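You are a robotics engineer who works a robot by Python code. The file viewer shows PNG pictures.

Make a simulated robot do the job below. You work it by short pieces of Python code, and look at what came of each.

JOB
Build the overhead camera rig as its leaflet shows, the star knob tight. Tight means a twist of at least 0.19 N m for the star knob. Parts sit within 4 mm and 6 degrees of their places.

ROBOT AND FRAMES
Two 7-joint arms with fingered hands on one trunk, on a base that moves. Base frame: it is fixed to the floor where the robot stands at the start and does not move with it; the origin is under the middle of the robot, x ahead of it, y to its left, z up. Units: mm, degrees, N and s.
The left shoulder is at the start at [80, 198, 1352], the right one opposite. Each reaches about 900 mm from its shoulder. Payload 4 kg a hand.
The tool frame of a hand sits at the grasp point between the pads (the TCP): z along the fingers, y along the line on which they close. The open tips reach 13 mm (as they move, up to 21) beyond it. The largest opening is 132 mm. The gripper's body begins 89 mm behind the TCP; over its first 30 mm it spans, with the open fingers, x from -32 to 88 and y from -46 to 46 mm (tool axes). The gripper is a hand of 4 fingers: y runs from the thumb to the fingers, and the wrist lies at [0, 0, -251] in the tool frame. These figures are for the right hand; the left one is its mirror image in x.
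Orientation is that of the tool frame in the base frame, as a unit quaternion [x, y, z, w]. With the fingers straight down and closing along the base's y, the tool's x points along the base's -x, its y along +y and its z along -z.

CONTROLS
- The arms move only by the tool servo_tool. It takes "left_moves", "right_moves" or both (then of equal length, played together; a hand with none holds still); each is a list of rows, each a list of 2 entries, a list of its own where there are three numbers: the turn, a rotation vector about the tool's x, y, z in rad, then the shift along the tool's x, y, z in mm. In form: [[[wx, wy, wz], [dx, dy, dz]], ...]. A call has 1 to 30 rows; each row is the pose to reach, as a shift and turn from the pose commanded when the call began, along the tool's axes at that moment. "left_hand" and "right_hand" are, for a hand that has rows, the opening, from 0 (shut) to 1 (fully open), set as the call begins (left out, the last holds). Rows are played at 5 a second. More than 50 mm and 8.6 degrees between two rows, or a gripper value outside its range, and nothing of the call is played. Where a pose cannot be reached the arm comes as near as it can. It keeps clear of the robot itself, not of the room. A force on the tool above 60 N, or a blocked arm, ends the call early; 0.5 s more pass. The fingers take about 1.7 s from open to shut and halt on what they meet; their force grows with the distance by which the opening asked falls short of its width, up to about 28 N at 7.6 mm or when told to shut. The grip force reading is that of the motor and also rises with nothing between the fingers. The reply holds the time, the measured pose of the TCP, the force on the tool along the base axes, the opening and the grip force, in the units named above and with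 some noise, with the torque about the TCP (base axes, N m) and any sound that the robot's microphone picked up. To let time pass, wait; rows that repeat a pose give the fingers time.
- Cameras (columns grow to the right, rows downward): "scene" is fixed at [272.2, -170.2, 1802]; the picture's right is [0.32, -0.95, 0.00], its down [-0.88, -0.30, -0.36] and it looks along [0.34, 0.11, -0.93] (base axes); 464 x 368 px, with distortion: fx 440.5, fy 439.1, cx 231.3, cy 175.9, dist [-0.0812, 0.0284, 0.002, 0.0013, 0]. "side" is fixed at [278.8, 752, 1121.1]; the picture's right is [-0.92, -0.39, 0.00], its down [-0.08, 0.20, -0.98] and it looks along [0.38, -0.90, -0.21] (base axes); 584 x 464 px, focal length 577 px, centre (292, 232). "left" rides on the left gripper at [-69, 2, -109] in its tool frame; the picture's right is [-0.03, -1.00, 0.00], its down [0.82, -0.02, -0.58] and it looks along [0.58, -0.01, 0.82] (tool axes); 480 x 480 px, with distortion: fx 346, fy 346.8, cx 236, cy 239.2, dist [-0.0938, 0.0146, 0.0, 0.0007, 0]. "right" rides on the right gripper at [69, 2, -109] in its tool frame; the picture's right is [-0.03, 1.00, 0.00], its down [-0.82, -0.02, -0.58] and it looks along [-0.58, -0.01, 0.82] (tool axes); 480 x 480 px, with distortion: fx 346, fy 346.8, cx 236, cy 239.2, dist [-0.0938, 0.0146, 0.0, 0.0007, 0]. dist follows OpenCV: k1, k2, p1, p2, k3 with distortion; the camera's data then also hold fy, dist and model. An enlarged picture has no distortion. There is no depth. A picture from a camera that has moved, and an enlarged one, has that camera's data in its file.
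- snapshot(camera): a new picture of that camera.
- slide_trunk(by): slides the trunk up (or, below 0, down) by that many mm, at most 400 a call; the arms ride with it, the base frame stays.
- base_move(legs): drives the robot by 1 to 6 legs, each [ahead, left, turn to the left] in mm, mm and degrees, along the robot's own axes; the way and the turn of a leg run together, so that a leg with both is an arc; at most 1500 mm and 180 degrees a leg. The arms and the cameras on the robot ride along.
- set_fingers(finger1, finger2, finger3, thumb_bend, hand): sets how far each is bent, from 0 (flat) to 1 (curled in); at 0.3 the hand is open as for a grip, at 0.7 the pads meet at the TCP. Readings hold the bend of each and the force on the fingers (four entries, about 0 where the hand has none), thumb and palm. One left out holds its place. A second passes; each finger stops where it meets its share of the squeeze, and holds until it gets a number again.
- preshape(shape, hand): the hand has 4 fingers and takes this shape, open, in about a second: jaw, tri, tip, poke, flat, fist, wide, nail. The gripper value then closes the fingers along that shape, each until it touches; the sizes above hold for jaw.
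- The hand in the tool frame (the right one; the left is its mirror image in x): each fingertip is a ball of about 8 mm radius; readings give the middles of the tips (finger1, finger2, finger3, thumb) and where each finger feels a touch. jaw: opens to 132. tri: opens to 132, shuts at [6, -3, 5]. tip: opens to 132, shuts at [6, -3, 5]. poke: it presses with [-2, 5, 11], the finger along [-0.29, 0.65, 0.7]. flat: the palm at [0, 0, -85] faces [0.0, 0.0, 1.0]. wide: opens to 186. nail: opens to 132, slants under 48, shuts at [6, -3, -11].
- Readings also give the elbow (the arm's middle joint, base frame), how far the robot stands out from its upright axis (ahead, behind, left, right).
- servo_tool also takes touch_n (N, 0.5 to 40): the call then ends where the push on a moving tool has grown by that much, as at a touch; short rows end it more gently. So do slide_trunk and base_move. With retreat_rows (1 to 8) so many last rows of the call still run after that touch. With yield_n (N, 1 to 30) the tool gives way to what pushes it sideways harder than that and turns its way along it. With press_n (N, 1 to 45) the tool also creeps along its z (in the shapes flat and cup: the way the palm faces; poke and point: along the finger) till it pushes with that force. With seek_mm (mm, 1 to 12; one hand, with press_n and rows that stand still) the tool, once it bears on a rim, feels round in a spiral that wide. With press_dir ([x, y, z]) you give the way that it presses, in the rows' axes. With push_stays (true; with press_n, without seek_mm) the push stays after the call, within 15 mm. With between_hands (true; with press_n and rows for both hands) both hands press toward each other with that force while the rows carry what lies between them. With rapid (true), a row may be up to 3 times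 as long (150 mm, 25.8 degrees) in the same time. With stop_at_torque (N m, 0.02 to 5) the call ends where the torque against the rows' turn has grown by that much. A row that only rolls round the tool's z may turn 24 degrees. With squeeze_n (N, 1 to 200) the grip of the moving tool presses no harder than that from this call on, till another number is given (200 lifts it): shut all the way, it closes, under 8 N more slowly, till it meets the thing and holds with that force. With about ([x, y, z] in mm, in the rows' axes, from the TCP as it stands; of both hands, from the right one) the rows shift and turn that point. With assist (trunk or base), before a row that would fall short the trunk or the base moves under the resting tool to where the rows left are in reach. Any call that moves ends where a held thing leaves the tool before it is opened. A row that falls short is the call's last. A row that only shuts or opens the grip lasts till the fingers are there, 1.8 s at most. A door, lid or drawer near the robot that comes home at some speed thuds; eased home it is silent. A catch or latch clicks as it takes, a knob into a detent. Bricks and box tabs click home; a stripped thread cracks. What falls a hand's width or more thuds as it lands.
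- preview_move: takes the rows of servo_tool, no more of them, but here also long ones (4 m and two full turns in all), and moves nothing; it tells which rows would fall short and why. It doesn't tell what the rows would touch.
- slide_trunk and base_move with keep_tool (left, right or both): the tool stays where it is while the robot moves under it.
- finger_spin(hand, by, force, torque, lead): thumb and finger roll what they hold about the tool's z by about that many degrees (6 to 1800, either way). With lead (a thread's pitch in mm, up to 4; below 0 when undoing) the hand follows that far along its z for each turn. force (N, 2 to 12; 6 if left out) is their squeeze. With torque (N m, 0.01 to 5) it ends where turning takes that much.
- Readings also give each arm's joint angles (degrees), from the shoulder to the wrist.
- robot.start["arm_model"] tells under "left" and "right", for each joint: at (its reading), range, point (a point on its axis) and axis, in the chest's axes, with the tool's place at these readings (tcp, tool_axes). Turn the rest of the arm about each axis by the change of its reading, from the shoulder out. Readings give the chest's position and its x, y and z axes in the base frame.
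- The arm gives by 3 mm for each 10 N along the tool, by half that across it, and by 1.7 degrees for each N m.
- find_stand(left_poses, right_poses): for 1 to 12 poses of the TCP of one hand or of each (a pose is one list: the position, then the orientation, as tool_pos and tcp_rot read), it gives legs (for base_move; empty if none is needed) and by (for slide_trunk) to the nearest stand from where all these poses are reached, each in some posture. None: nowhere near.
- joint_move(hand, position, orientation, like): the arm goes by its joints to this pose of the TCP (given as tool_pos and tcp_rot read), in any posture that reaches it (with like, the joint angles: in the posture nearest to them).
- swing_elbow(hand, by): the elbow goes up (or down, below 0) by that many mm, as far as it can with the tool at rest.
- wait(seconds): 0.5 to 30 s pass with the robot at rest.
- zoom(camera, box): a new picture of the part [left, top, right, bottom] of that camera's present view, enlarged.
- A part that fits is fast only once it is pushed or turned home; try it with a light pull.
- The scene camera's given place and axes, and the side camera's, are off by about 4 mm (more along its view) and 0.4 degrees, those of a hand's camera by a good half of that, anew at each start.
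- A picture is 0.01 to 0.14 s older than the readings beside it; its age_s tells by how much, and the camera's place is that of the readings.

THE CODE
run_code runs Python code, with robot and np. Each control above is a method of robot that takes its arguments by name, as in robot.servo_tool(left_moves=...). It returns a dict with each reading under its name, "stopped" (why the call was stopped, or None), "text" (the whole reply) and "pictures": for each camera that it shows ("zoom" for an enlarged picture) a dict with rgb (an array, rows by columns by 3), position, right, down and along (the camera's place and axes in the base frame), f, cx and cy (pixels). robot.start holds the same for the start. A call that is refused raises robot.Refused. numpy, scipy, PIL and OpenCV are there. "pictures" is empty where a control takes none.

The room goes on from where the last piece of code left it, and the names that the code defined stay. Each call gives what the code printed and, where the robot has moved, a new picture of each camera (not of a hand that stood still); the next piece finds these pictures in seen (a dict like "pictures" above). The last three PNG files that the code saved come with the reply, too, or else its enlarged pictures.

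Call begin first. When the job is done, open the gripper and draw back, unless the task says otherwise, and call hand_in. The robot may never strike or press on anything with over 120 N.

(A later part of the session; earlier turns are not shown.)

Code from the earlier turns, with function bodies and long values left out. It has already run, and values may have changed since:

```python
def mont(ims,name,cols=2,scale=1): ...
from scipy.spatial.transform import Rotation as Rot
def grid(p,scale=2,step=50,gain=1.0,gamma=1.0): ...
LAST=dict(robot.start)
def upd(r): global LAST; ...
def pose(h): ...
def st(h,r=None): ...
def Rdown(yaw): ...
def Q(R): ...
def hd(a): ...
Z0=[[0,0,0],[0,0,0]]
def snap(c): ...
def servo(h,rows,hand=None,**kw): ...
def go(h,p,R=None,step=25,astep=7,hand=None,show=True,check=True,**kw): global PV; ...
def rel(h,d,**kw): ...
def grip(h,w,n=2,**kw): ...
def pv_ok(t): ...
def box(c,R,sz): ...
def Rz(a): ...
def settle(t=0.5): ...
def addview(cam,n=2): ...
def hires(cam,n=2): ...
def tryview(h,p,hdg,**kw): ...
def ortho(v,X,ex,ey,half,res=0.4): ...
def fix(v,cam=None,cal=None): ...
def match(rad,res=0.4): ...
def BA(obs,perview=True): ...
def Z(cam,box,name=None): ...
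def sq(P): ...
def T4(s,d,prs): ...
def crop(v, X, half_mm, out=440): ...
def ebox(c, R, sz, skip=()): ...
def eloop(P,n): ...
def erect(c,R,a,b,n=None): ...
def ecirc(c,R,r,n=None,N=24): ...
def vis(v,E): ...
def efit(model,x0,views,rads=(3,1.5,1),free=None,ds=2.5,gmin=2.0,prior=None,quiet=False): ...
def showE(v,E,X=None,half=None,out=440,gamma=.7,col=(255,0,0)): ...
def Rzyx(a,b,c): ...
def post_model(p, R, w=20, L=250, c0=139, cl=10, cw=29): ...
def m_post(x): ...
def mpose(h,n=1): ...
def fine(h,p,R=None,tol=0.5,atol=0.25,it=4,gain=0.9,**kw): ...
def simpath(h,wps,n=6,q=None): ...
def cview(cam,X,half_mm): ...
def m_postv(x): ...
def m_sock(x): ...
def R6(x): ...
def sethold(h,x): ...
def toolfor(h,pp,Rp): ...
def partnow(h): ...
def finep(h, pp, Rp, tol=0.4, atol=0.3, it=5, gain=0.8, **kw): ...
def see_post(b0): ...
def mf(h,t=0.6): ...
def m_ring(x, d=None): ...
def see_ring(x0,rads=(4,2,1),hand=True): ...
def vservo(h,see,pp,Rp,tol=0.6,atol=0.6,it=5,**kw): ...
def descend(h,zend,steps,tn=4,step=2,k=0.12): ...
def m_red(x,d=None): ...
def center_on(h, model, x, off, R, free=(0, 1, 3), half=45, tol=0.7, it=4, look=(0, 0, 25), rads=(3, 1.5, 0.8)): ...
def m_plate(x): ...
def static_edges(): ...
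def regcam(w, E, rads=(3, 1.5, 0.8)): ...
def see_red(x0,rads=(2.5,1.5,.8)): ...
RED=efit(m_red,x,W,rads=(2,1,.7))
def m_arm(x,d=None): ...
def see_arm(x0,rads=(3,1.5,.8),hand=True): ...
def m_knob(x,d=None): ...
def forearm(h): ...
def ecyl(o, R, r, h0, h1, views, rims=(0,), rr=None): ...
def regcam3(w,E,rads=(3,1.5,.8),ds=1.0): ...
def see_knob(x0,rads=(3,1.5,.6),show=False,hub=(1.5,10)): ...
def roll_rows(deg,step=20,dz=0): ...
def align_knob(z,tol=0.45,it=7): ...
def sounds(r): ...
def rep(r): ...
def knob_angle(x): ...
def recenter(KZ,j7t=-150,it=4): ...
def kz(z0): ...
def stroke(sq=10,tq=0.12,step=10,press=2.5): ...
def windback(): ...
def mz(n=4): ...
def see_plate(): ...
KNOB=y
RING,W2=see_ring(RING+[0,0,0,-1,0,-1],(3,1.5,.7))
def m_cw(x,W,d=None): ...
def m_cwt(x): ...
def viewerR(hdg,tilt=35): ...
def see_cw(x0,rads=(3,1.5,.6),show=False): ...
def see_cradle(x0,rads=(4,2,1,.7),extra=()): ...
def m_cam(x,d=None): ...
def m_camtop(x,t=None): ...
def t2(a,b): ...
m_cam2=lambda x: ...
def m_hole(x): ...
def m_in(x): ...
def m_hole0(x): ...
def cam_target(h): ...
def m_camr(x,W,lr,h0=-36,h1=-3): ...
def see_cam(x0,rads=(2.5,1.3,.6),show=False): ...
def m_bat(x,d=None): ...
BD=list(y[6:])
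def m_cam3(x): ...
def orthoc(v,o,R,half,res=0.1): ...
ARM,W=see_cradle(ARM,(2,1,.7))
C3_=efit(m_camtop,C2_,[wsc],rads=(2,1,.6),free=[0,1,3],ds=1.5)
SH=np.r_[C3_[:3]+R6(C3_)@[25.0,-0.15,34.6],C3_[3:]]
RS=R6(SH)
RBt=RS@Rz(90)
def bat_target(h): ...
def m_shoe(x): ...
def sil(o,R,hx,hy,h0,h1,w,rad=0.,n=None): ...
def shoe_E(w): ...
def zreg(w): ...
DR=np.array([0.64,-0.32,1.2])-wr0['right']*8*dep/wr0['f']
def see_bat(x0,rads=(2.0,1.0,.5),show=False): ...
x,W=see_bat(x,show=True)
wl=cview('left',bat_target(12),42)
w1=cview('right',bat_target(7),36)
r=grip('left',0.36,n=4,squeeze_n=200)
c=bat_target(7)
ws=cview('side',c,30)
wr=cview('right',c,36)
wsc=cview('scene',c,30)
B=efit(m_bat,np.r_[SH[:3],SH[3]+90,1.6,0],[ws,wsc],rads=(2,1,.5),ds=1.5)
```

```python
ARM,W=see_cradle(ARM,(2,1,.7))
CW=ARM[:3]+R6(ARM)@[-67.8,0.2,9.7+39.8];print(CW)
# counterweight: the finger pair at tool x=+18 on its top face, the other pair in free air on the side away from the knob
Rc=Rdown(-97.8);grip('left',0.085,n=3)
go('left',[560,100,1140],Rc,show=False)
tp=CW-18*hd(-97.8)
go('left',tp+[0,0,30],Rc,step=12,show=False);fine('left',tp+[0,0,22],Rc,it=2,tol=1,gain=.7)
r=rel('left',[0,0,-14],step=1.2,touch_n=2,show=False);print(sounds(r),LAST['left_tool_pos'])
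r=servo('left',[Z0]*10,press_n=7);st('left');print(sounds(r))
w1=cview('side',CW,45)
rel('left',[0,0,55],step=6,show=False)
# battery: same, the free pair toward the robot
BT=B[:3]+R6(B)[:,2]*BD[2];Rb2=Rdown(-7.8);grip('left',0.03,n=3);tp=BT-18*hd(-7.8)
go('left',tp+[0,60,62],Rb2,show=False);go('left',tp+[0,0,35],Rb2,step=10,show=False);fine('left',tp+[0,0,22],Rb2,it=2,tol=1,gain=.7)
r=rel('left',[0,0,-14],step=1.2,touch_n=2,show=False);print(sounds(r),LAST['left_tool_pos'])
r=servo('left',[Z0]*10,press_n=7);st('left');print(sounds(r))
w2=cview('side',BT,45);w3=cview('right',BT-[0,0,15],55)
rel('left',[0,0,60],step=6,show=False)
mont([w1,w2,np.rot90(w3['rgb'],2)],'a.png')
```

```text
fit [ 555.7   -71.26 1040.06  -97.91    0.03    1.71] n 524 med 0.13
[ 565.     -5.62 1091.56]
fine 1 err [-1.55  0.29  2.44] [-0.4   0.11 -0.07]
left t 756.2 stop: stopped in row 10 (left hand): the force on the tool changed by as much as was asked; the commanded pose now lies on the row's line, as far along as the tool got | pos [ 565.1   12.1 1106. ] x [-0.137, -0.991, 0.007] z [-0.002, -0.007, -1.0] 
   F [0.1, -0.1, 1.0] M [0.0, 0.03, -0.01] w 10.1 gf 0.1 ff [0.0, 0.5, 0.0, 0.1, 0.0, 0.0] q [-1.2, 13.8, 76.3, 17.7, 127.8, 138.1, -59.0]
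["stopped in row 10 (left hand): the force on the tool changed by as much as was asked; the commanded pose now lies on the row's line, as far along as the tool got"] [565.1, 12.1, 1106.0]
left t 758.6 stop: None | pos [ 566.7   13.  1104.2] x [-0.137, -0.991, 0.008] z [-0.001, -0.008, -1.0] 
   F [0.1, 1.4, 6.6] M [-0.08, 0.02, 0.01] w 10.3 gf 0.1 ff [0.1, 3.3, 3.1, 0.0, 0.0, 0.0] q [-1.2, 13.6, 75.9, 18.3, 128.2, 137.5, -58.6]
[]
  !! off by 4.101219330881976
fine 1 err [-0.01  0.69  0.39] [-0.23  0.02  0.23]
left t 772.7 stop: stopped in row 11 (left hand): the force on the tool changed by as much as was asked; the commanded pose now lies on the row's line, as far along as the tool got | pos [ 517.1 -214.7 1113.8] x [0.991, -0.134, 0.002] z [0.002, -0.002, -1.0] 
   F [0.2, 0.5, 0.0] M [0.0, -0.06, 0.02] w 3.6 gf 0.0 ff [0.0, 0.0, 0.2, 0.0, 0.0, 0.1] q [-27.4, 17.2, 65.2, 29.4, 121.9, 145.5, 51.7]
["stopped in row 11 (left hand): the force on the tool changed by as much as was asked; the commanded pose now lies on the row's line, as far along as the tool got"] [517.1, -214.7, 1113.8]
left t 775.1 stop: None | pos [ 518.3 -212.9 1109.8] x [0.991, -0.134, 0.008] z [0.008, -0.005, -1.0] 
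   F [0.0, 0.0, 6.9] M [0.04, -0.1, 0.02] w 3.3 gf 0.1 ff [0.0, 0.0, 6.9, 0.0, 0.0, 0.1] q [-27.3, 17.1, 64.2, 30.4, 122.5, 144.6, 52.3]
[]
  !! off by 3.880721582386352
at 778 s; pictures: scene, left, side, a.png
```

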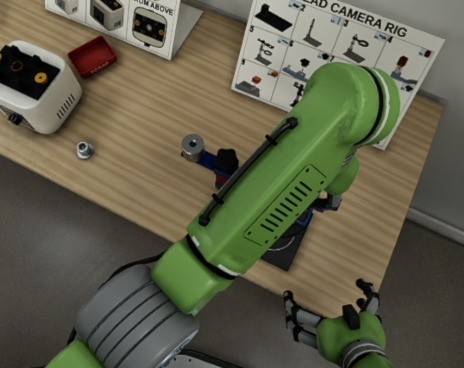

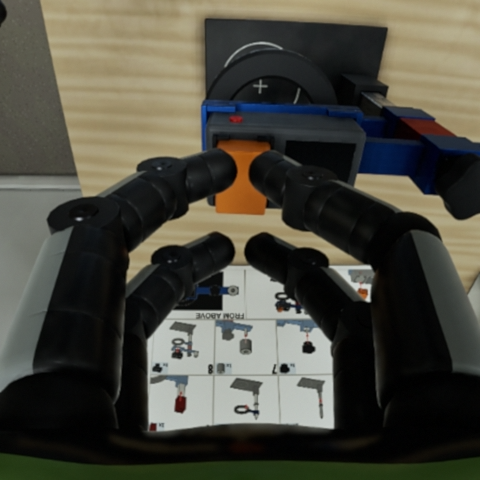

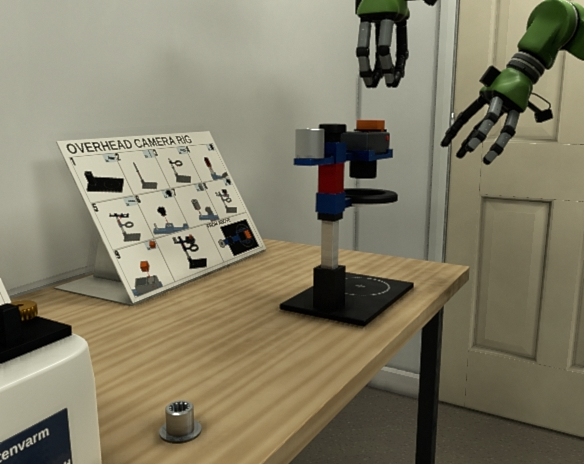

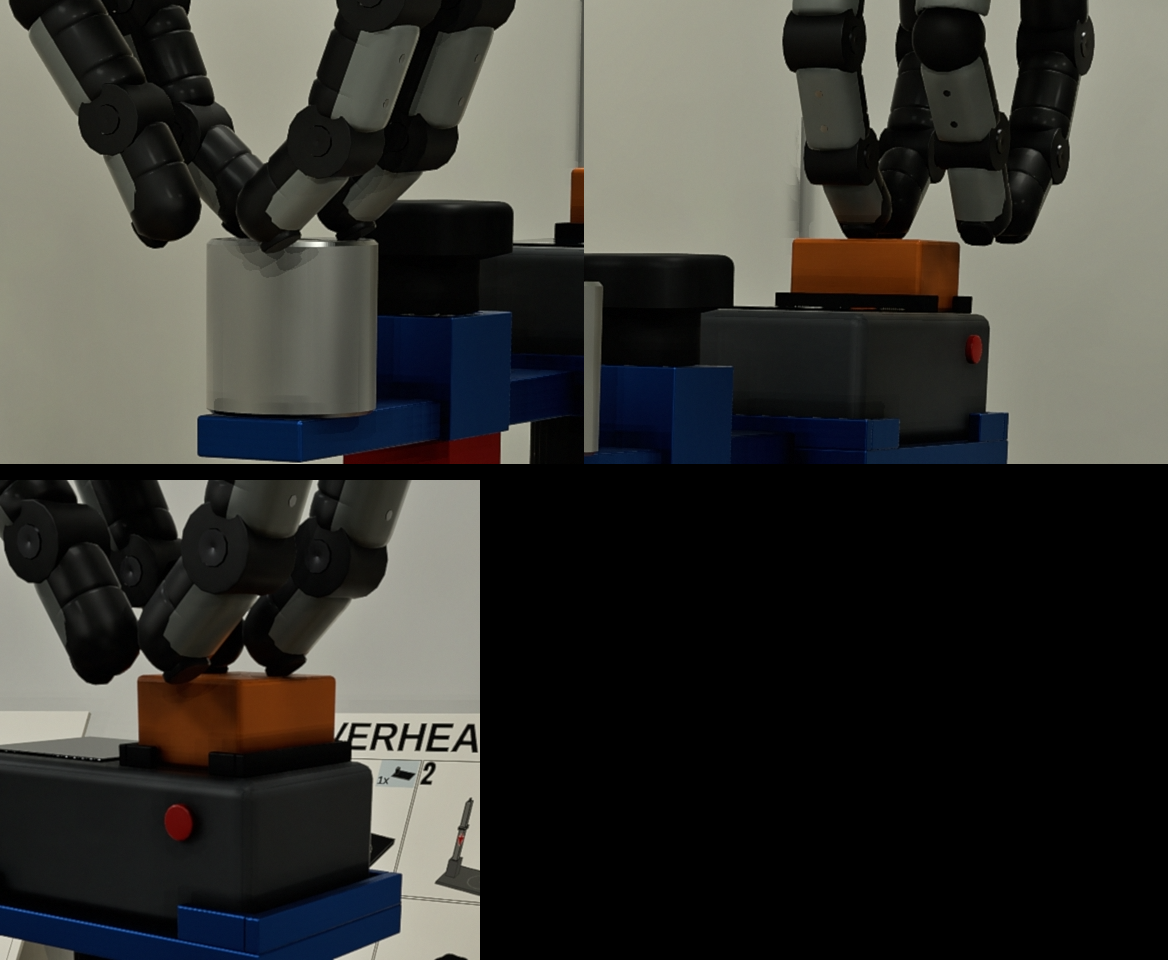

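```python
go('left',[540,-40,1180],None,show=False);go('left',[520,200,1150],None,show=False)
go('right',[400,-440,1075],Rdown(-160),show=False,hand=1.0)
grip('left',1.0,n=3)
r=upd(robot.base_move(legs=[[-130,0,0]]));print(r['stopped'],r['robot x, y, heading'])
settle(3)
ARM,W=see_cradle(ARM,(2,1,.7));RING,W2=see_ring(RING,(2,1,.7));pl=see_plate()
ws=cview('side',[555,-70,1000],110);RED=efit(m_red,RED,[cview('side',[555,-70,1015],45)],rads=(1.5,.7),free=[0,2,5])
P_=efit(m_postv,np.r_[555.2,-70,814.4,-7.7,0.4,0],[cview('side',[555,-70,920],50),cview('scene',[555,-70,930],40)],rads=(1.5,.7),free=[0,2,4,5])
wk=cview('scene',[555.5,-71.5,1090],28);K_=efit(lambda x:m_knob(x)[0:80:2],np.r_[555.5,-71.8,1069.9,54,0,0],[wk],rads=(2,1,.5),free=[0,1,3],ds=1.5)
wc=cview('scene',cam_target(40),65);C_=efit(lambda x:m_camtop(x)[:4],C3_,[wc],rads=(2,1,.6),free=[0,1,3],ds=1.5)
B=efit(m_bat,B,[cview('side',B[:3]+[0,0,7],30),cview('scene',B[:3]+[0,0,7],30)],rads=(2,1,.5),ds=1.5)
CW=ARM[:3]+R6(ARM)@[-67.8,0.2,9.7];Wc_=[cview('side',CW+[0,0,20],35),cview('scene',CW+[0,0,20],35)]
X_=efit(lambda x:m_cw(x,Wc_),np.r_[CW,0,1.7,0],Wc_,rads=(2,1,.5),free=[0,1,2],ds=1.5)
print('plate',pl);print('weight on arm',R6(ARM).T@(X_[:3]-ARM[:3]));print('camera on arm',R6(ARM).T@(C_[:3]-ARM[:3]),C_[3]-ARM[3]);print('battery on camera',R6(C_).T@(B[:3]-C_[:3]),B[3]-C_[3]);print('knob angle',K_[3],'after tightening',KNOB[3])
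a=snap('scene')['rgb'].astype(int);b=robot.start['pictures']['scene']['rgb'].astype(int)
mont([cview('side',[550,-120,950],175),cview('scene',[548,-125,1040],130),Z('scene',[265,68,400,175]),np.clip(np.abs(a-b)*2,0,255).astype(np.uint8)],'a.png')
```

```text
!! off by 4.3692104549907365
None [-152.4, -169.4, -0.1]
fit [ 556.    -71.28 1040.1   -97.96    0.      1.73] n 546 med 0.14
fit [555.59 -71.01 965.05 -97.68  -0.32   1.07] n 552 med 0.09
fit [555.11 -70.71 994.64  -7.2    1.38   0.71] n 97 med 0.09
fit [554.96 -70.   813.74  -7.7    0.33   0.25] n 145 med 0.09
fit [ 556.73  -71.76 1069.9    53.23    0.      0.  ] n 46 med 0.12
fit [ 539.09 -189.4  1046.03  -97.89   -0.15    1.6 ] n 112 med 0.13
fit [ 535.59 -215.57 1079.79   -8.57    2.32    0.09] n 183 med 0.07
fit [ 565.29   -4.93 1051.77    0.      1.7     0.  ] n 175 med 0.08
plate [ 538.75 -188.39  -96.97]
weight on arm [-67.32   0.01   9.63]
camera on arm [119.08  -0.39   9.54] 0.07413628617243262
battery on camera [25.45  0.03 34.48] 89.32082189352066
knob angle 53.231922162107686 after tightening 53.86282562172008
at 792 s; pictures: scene, right, left, side, a.png
```

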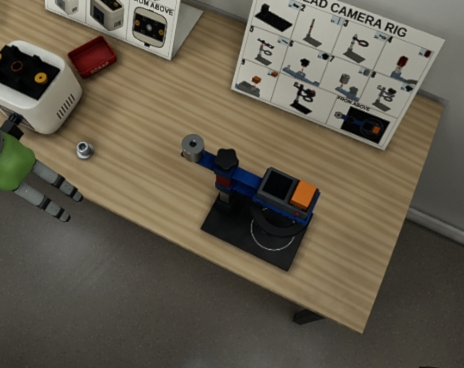

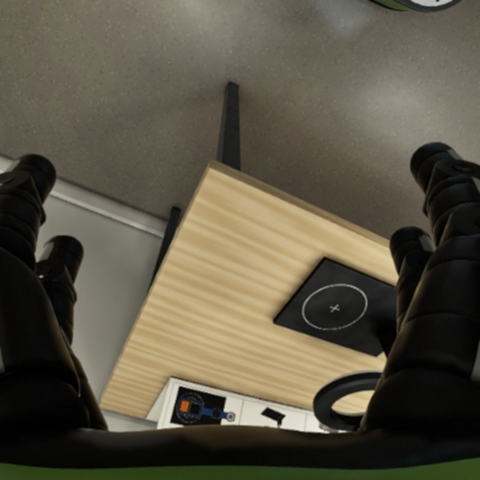

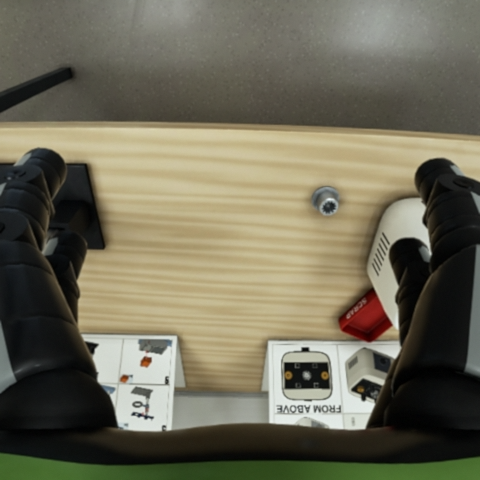

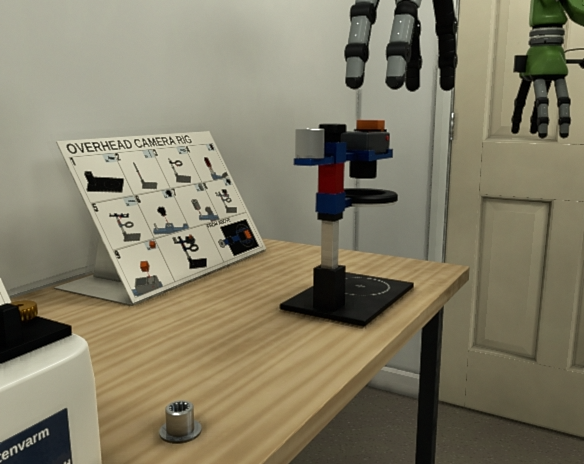

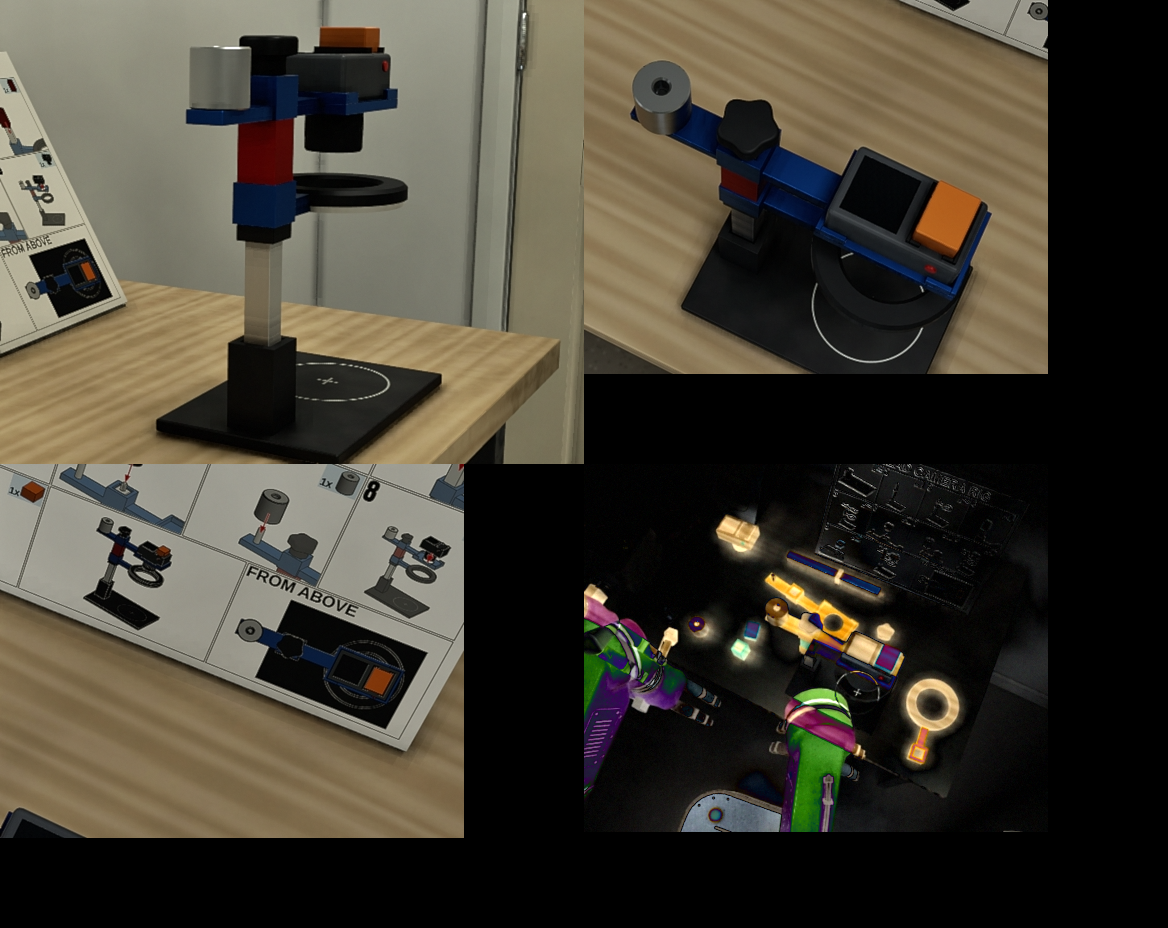

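Request:
hand_in()

```text
Handed in.
```

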